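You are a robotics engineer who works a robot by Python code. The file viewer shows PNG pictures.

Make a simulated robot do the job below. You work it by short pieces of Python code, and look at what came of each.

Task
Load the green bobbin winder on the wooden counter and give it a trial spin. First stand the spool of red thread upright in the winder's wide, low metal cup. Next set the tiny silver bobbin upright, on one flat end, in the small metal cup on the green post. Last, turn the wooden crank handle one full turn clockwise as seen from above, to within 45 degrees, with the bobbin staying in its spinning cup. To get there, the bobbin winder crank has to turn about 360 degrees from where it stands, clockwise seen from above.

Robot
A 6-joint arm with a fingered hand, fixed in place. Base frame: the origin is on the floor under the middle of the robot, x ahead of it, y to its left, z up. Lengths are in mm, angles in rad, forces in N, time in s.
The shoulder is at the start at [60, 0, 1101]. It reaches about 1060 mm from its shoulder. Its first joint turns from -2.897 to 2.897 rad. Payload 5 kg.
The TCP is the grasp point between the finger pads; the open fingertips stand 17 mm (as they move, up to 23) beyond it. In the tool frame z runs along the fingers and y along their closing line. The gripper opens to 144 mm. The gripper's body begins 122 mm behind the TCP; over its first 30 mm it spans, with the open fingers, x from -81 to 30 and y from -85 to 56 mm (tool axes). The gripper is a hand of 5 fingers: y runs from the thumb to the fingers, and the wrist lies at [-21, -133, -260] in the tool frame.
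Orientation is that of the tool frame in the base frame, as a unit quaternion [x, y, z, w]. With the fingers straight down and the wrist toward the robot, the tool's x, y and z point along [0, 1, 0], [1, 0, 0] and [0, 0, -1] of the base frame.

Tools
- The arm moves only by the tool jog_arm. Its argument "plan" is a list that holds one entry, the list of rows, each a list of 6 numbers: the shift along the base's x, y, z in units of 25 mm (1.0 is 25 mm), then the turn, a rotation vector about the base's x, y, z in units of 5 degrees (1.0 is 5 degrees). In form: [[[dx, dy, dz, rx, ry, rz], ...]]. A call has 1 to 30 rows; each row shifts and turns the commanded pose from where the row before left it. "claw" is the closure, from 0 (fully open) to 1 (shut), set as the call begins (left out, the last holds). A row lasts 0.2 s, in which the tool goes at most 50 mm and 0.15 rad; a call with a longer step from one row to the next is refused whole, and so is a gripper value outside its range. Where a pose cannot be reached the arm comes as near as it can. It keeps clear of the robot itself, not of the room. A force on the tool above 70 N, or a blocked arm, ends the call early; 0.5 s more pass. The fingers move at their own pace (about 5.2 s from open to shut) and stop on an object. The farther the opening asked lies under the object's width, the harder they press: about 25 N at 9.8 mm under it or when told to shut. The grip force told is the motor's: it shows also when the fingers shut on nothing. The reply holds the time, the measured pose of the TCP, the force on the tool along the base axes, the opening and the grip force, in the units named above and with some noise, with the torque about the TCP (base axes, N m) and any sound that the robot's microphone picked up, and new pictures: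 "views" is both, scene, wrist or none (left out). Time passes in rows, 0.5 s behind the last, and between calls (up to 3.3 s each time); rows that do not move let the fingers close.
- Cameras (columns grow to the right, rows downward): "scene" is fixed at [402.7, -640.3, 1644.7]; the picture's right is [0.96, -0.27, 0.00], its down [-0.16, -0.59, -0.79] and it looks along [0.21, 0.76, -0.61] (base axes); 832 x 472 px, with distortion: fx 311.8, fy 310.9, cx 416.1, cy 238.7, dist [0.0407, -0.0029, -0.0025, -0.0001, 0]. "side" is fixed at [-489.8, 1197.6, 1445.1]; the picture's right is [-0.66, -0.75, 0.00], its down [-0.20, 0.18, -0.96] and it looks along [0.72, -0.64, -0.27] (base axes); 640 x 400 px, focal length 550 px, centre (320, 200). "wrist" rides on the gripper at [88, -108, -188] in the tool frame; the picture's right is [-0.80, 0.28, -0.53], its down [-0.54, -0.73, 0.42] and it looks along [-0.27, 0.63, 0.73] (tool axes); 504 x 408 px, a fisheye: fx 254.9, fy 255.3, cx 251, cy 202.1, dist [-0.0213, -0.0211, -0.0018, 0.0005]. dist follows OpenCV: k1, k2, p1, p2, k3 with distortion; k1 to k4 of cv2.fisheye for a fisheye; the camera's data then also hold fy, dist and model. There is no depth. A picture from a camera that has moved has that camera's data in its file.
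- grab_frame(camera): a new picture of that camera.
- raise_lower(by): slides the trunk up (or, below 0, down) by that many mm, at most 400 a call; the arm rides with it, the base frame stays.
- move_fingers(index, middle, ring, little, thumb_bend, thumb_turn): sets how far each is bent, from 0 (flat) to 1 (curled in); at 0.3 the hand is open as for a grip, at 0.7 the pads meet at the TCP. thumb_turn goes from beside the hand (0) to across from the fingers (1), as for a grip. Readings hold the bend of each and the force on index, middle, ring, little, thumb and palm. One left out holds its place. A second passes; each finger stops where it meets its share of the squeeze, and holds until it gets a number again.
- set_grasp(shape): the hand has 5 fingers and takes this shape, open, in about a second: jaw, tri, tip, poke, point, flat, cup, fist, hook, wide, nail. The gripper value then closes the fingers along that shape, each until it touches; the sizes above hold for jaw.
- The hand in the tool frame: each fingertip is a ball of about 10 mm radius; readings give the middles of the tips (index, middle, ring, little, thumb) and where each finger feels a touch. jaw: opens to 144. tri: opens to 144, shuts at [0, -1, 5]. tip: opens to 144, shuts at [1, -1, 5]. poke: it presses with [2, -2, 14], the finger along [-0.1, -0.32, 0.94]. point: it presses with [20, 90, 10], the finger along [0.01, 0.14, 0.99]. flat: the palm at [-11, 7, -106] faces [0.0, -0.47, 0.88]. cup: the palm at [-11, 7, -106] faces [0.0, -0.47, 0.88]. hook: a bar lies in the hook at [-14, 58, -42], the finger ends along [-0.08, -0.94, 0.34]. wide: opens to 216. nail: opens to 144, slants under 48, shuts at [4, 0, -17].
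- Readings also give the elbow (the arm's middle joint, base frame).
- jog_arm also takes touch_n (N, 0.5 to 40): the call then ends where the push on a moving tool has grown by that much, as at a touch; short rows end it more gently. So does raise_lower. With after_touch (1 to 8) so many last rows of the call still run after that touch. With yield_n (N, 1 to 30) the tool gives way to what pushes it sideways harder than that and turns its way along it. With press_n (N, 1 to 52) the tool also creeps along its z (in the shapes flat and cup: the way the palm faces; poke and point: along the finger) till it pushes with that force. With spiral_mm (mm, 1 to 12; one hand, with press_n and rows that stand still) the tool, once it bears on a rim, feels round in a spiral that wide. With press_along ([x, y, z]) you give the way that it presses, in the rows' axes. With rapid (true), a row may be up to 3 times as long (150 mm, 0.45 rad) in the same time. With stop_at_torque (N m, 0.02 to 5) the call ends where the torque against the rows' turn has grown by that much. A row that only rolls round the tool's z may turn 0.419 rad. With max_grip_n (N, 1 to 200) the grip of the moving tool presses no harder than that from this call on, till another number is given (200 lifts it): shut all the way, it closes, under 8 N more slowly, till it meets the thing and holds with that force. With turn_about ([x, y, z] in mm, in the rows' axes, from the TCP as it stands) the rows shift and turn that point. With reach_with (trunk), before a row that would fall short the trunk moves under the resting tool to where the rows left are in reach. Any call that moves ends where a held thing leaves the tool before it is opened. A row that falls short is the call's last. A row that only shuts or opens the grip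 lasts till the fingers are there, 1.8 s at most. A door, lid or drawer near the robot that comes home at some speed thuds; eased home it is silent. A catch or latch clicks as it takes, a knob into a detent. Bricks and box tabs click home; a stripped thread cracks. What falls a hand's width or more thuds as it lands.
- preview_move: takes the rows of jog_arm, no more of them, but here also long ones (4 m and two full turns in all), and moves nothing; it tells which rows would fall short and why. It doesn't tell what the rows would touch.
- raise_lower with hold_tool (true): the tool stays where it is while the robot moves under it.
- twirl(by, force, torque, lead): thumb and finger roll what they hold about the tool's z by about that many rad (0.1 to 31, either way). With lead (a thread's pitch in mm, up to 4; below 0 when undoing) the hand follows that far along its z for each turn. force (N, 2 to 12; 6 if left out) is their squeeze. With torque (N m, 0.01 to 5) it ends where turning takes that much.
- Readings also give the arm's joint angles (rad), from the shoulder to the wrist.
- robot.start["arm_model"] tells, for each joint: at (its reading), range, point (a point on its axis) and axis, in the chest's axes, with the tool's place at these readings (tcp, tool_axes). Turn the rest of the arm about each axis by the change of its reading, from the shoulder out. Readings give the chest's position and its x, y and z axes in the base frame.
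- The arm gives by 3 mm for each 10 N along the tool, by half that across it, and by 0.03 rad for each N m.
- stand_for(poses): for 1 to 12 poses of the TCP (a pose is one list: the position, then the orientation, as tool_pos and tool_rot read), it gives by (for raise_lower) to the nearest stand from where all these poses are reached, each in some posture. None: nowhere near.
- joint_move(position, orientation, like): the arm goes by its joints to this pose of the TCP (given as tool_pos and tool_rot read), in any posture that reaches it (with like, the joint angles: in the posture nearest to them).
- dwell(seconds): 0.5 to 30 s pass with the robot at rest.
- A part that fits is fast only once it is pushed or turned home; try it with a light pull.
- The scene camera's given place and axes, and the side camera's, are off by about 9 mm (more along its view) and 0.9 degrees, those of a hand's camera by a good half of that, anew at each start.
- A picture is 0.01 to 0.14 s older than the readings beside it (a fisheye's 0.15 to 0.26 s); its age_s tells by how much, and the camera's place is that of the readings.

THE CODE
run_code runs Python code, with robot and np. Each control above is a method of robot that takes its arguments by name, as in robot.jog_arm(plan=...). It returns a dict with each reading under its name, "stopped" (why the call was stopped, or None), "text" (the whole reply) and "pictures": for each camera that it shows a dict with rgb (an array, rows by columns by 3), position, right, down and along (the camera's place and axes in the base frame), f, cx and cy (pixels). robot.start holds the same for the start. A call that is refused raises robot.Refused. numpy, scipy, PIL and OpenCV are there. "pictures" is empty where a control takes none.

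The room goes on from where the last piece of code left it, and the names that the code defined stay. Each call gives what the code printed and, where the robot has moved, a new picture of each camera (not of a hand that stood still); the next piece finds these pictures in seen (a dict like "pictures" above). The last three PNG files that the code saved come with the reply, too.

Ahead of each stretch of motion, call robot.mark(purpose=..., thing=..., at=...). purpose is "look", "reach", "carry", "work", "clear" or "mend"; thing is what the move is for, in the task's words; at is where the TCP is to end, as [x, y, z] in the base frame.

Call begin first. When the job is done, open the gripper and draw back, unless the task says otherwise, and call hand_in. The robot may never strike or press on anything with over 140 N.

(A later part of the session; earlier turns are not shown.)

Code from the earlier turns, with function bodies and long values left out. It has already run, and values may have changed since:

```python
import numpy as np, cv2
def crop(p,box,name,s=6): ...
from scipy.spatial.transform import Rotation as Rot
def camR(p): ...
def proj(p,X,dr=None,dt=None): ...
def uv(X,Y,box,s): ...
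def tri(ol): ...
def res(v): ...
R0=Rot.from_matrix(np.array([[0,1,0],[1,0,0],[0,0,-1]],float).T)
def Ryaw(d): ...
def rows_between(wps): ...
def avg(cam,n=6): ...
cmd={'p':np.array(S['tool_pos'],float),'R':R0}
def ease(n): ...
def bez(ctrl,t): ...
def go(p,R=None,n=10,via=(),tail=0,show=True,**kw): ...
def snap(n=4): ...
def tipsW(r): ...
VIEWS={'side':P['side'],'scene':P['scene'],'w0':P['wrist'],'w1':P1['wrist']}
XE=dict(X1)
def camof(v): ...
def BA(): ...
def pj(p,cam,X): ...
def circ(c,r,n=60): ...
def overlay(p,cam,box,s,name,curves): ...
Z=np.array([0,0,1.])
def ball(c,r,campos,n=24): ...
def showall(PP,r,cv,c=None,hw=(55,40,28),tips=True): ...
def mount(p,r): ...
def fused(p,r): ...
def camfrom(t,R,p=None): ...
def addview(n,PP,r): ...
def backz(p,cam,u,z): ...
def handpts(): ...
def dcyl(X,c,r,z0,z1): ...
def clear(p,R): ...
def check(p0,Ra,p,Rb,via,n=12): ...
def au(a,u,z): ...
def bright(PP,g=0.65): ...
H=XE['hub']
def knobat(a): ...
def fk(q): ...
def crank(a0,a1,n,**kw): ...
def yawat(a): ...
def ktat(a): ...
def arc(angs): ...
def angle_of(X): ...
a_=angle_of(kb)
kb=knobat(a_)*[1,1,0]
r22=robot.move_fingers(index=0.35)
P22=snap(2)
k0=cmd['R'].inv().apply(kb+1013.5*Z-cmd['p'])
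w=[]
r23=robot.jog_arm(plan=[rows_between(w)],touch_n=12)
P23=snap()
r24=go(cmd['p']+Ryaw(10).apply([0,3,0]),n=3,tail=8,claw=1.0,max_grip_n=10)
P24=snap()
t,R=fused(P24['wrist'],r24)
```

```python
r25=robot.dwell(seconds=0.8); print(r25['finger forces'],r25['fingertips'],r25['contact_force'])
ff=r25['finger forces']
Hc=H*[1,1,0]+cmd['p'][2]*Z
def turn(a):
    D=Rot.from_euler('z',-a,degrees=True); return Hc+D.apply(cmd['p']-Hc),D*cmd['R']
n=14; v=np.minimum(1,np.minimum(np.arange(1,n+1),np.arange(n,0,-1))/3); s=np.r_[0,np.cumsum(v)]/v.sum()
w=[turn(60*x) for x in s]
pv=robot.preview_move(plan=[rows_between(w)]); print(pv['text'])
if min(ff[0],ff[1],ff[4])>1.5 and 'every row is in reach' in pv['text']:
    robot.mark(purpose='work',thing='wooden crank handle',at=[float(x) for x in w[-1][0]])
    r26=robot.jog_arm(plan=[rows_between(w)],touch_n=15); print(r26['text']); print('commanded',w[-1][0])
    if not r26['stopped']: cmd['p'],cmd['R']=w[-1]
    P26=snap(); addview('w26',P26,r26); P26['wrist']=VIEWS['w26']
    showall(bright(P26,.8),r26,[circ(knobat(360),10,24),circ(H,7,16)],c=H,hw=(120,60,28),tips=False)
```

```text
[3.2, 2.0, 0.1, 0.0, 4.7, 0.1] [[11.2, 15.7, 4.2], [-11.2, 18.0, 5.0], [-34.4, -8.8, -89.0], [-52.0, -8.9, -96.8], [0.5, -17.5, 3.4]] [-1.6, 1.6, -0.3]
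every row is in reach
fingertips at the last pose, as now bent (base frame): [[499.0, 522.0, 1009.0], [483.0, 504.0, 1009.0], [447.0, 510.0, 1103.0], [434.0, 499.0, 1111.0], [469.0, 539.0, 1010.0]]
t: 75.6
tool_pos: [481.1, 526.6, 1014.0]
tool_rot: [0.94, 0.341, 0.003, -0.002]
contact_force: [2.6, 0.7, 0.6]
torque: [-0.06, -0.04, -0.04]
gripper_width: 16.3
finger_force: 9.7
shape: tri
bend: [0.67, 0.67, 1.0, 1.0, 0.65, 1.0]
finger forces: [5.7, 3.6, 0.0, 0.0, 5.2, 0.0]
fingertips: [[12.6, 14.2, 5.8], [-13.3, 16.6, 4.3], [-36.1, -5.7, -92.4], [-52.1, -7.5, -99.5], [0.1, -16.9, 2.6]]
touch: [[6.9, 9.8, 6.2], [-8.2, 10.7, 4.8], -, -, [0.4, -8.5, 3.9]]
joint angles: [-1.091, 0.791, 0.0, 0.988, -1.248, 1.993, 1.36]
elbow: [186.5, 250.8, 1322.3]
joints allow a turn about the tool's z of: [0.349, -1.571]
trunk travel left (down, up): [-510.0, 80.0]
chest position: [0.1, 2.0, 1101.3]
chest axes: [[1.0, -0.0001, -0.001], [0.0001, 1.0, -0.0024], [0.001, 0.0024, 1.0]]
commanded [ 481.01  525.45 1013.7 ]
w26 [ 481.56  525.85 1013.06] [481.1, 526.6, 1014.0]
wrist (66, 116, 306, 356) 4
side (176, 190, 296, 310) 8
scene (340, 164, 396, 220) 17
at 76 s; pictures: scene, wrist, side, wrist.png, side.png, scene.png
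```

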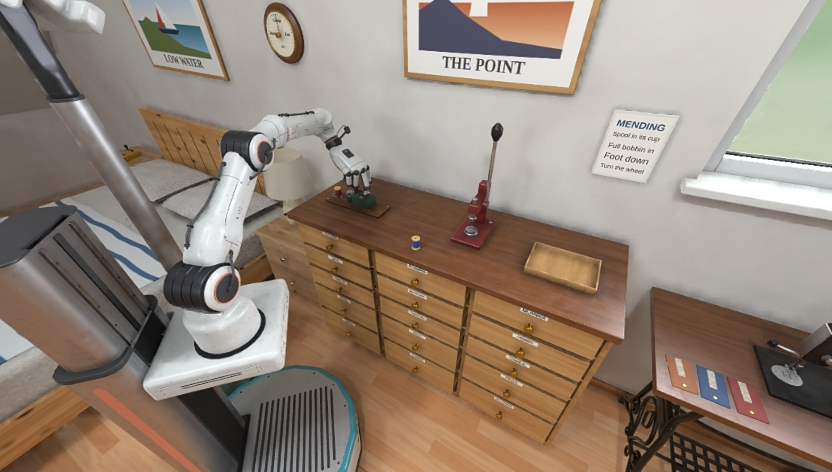

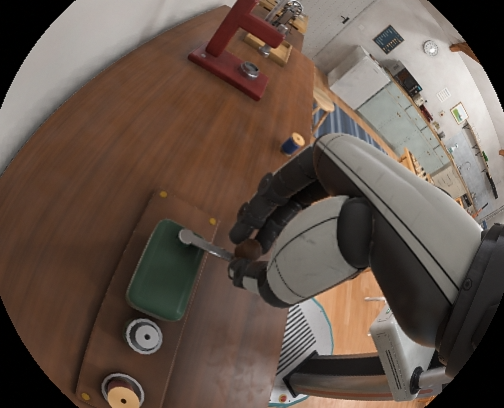

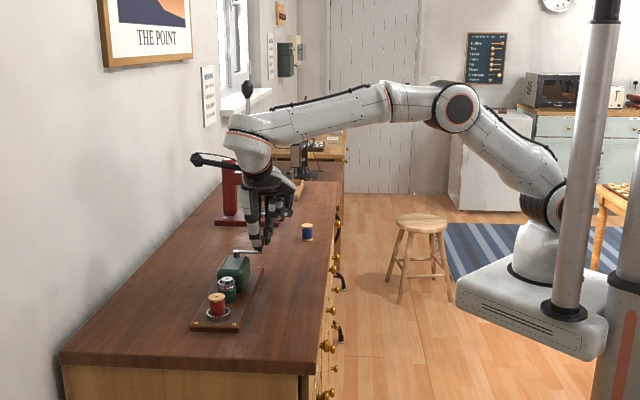

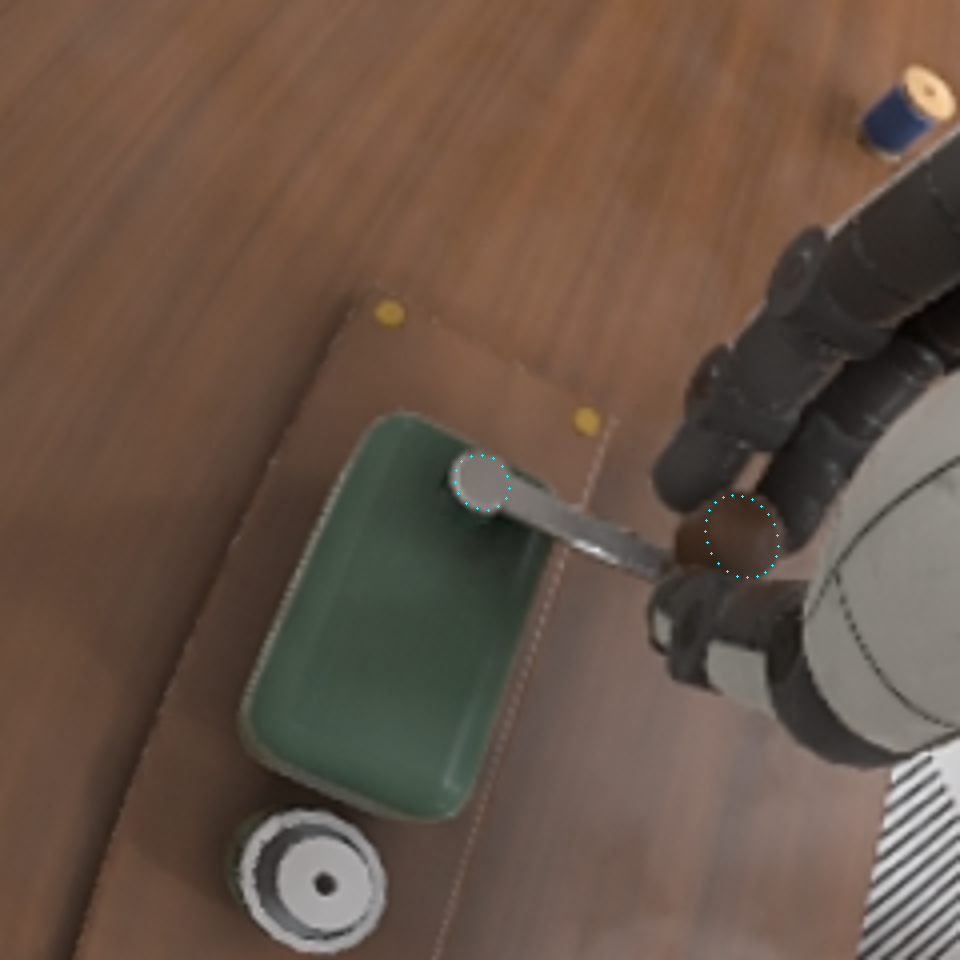

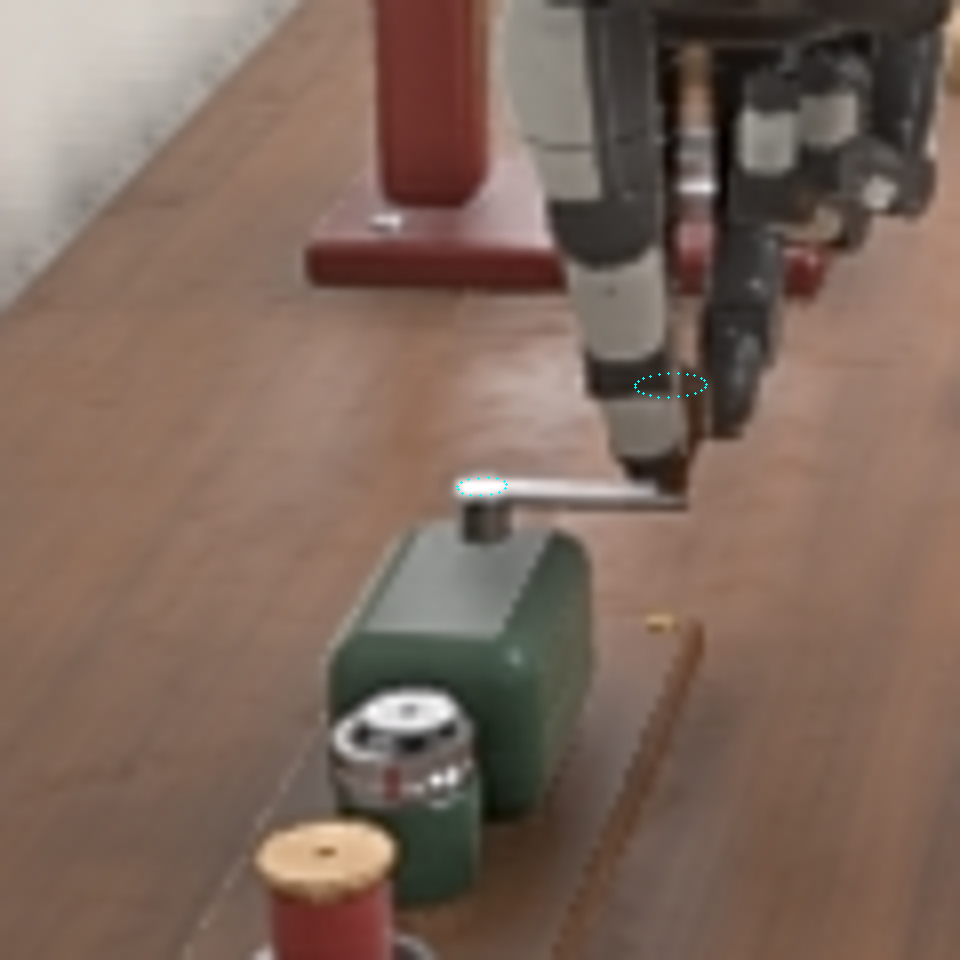

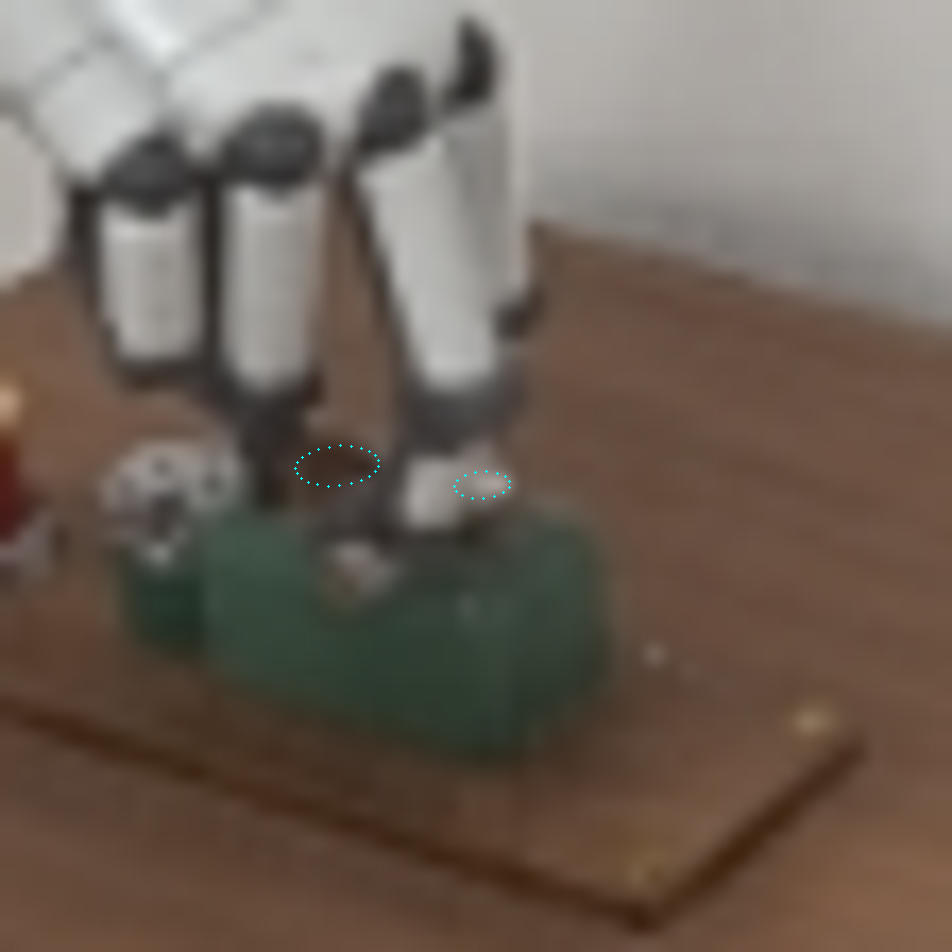

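```python
end=np.array([400,440,1160.]); via=[cmd['p']+[0,0,70],cmd['p']+[-10,-10,120]]
dv=(Ryaw(-30)*cmd['R'].inv()).as_rotvec()
w=[(bez([cmd['p'],*via,end],s),Rot.from_rotvec(dv*s)*cmd['R']) for s in ease(14)]
pv=robot.preview_move(plan=[rows_between(w)]); print(pv['text'])
assert 'every row is in reach' in pv['text']
robot.mark(purpose='clear',thing='wooden crank handle',at=[400,440,1160])
r=robot.jog_arm(plan=[[[0.]*6]],claw=0.0); print(r['gripper_width'],r['finger forces'])
assert r['gripper_width']>35
r27=go(end,Ryaw(-30),n=14,via=via)
P27=snap(); addview('w27',P27,r27); P27['wrist']=VIEWS['w27']
showall(P27,r27,[circ(knobat(360),10,16)],c=XE['cupS']+10*Z,hw=(80,62,40),tips=False)
```

```text
every row is in reach
fingertips at the last pose, as now bent (base frame): [[419.0, 444.0, 1156.0], [407.0, 420.0, 1157.0], [376.0, 412.0, 1253.0], [366.0, 399.0, 1260.0], [385.0, 449.0, 1158.0]]
142.3 [0.1, 0.0, 0.1, 0.1, 0.1, 0.0]
t: 81.0
tool_pos: [398.7, 440.8, 1160.4]
tool_rot: [0.866, 0.499, 0.003, -0.001]
contact_force: [0.1, 0.0, 0.0]
torque: [0.0, -0.03, 0.03]
gripper_width: 143.0
finger_force: 0.1
shape: tri
bend: [0.3, 0.3, 0.95, 0.96, 0.31, 0.97]
finger forces: [0.0, 0.0, 0.0, 0.0, 0.0, 0.1]
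fingertips: [[13.0, 82.2, 5.0], [-11.6, 81.8, 6.3], [-35.1, -9.8, -79.0], [-51.9, -12.1, -87.8], [0.2, -83.3, 3.1]]
joint angles: [-1.161, 0.227, 0.0, 1.477, -1.229, 1.85, 1.159]
elbow: [109.9, 108.1, 1439.1]
joints allow a turn about the tool's z of: [0.698, -3.316]
trunk travel left (down, up): [-510.0, 80.0]
chest position: [-0.7, 1.3, 1101.3]
chest axes: [[1.0, 0.0, -0.0003], [0.0, 1.0, -0.0017], [0.0003, 0.0017, 1.0]]
w27 [ 398.81  441.5  1160.  ] [398.7, 440.8, 1160.4]
wrist (-18, 168, 142, 328) 6
side (164, 215, 288, 339) 8
scene (309, 150, 389, 230) 12
at 81 s; pictures: scene, wrist, side, wrist.png, side.png, scene.png
```

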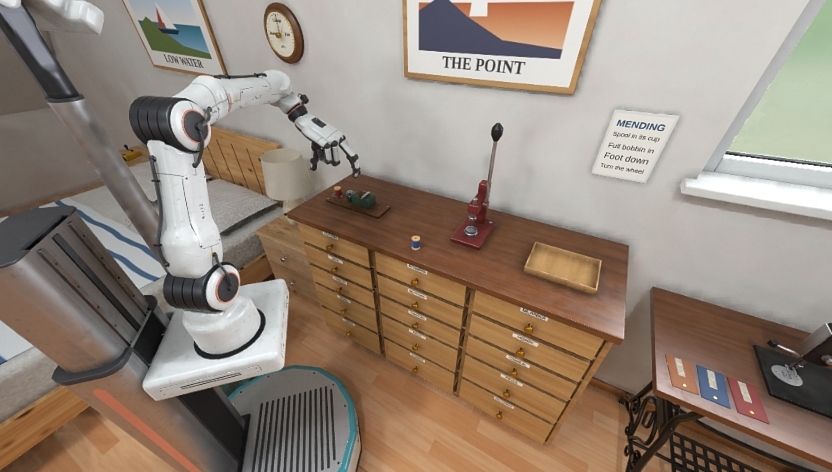

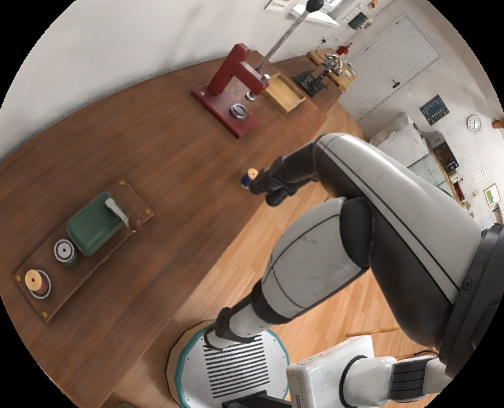

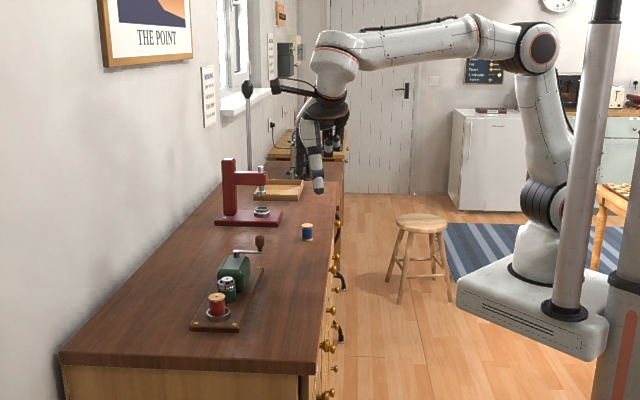

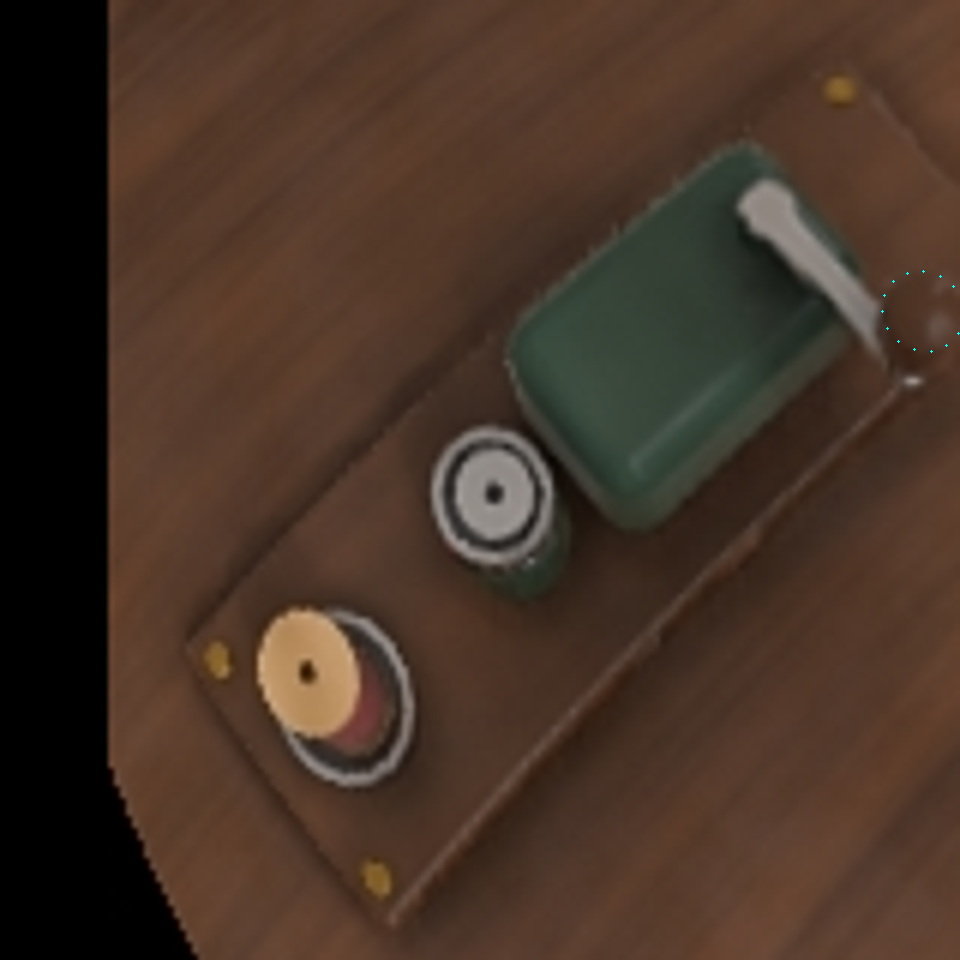

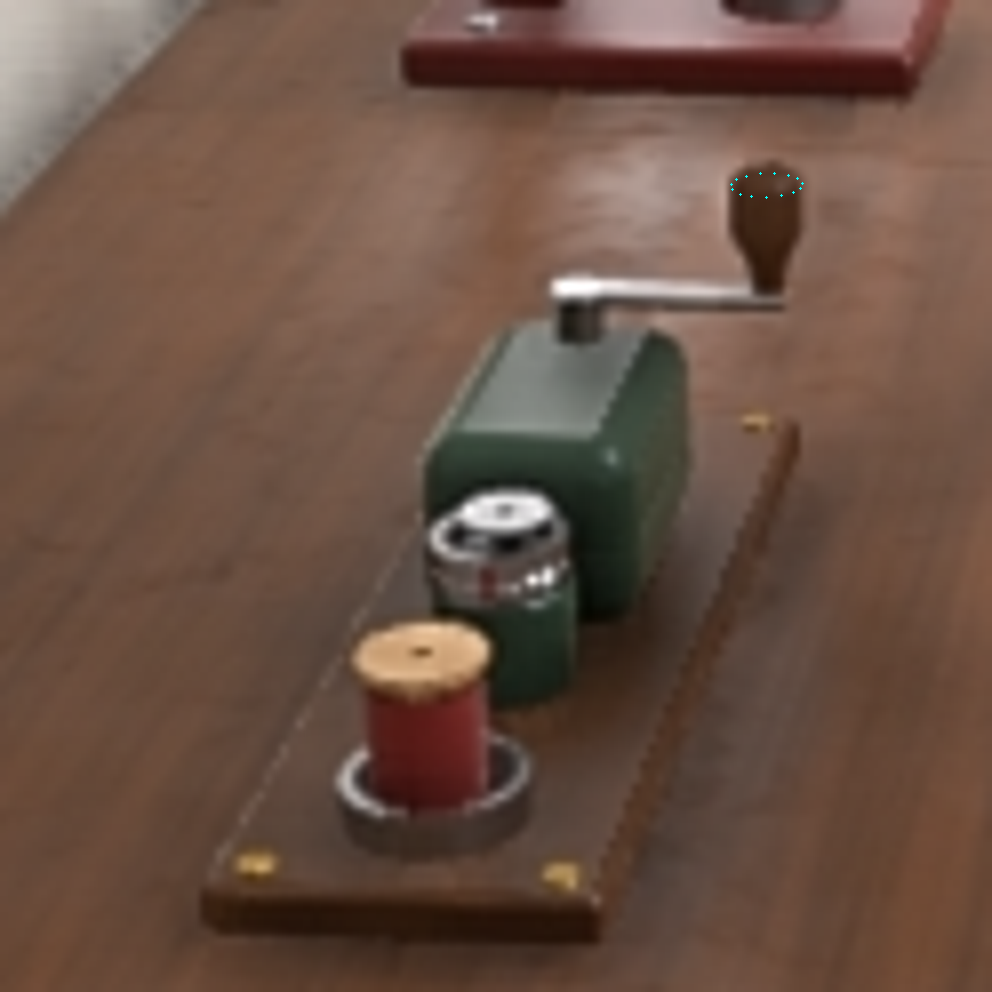

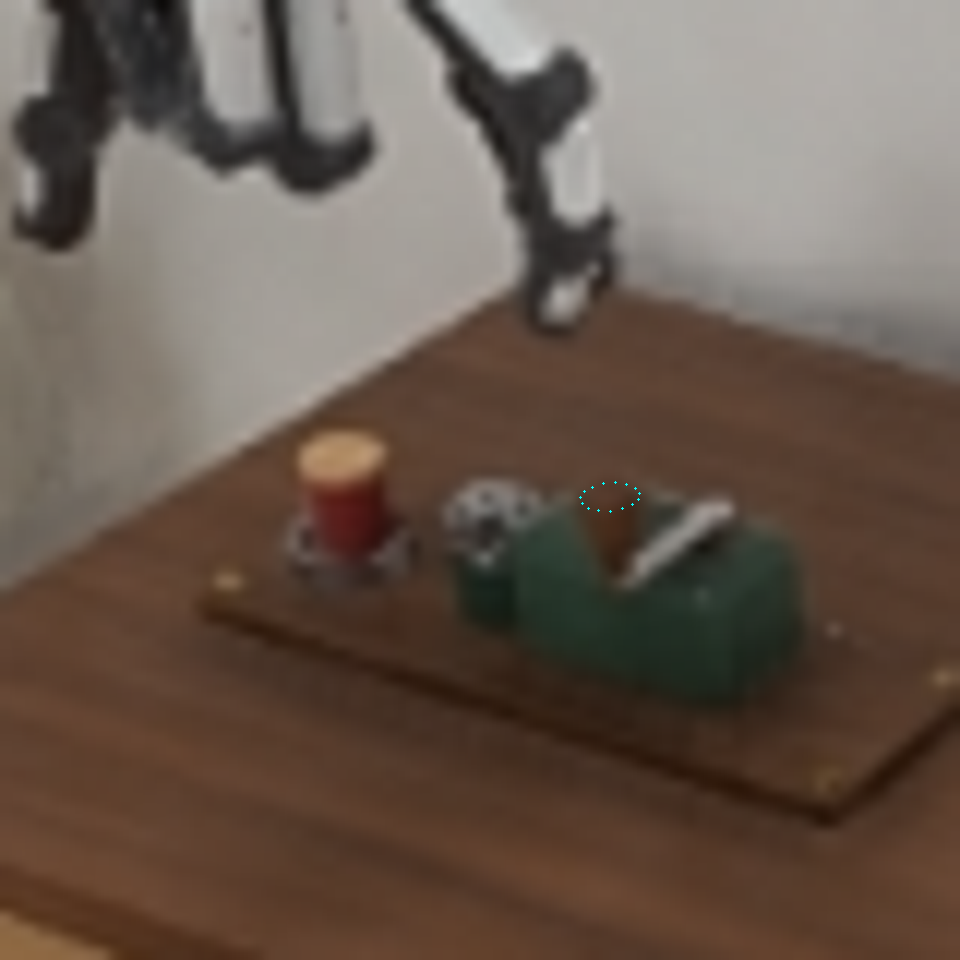

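Request:
hand_in()

```text
Handed in.
```

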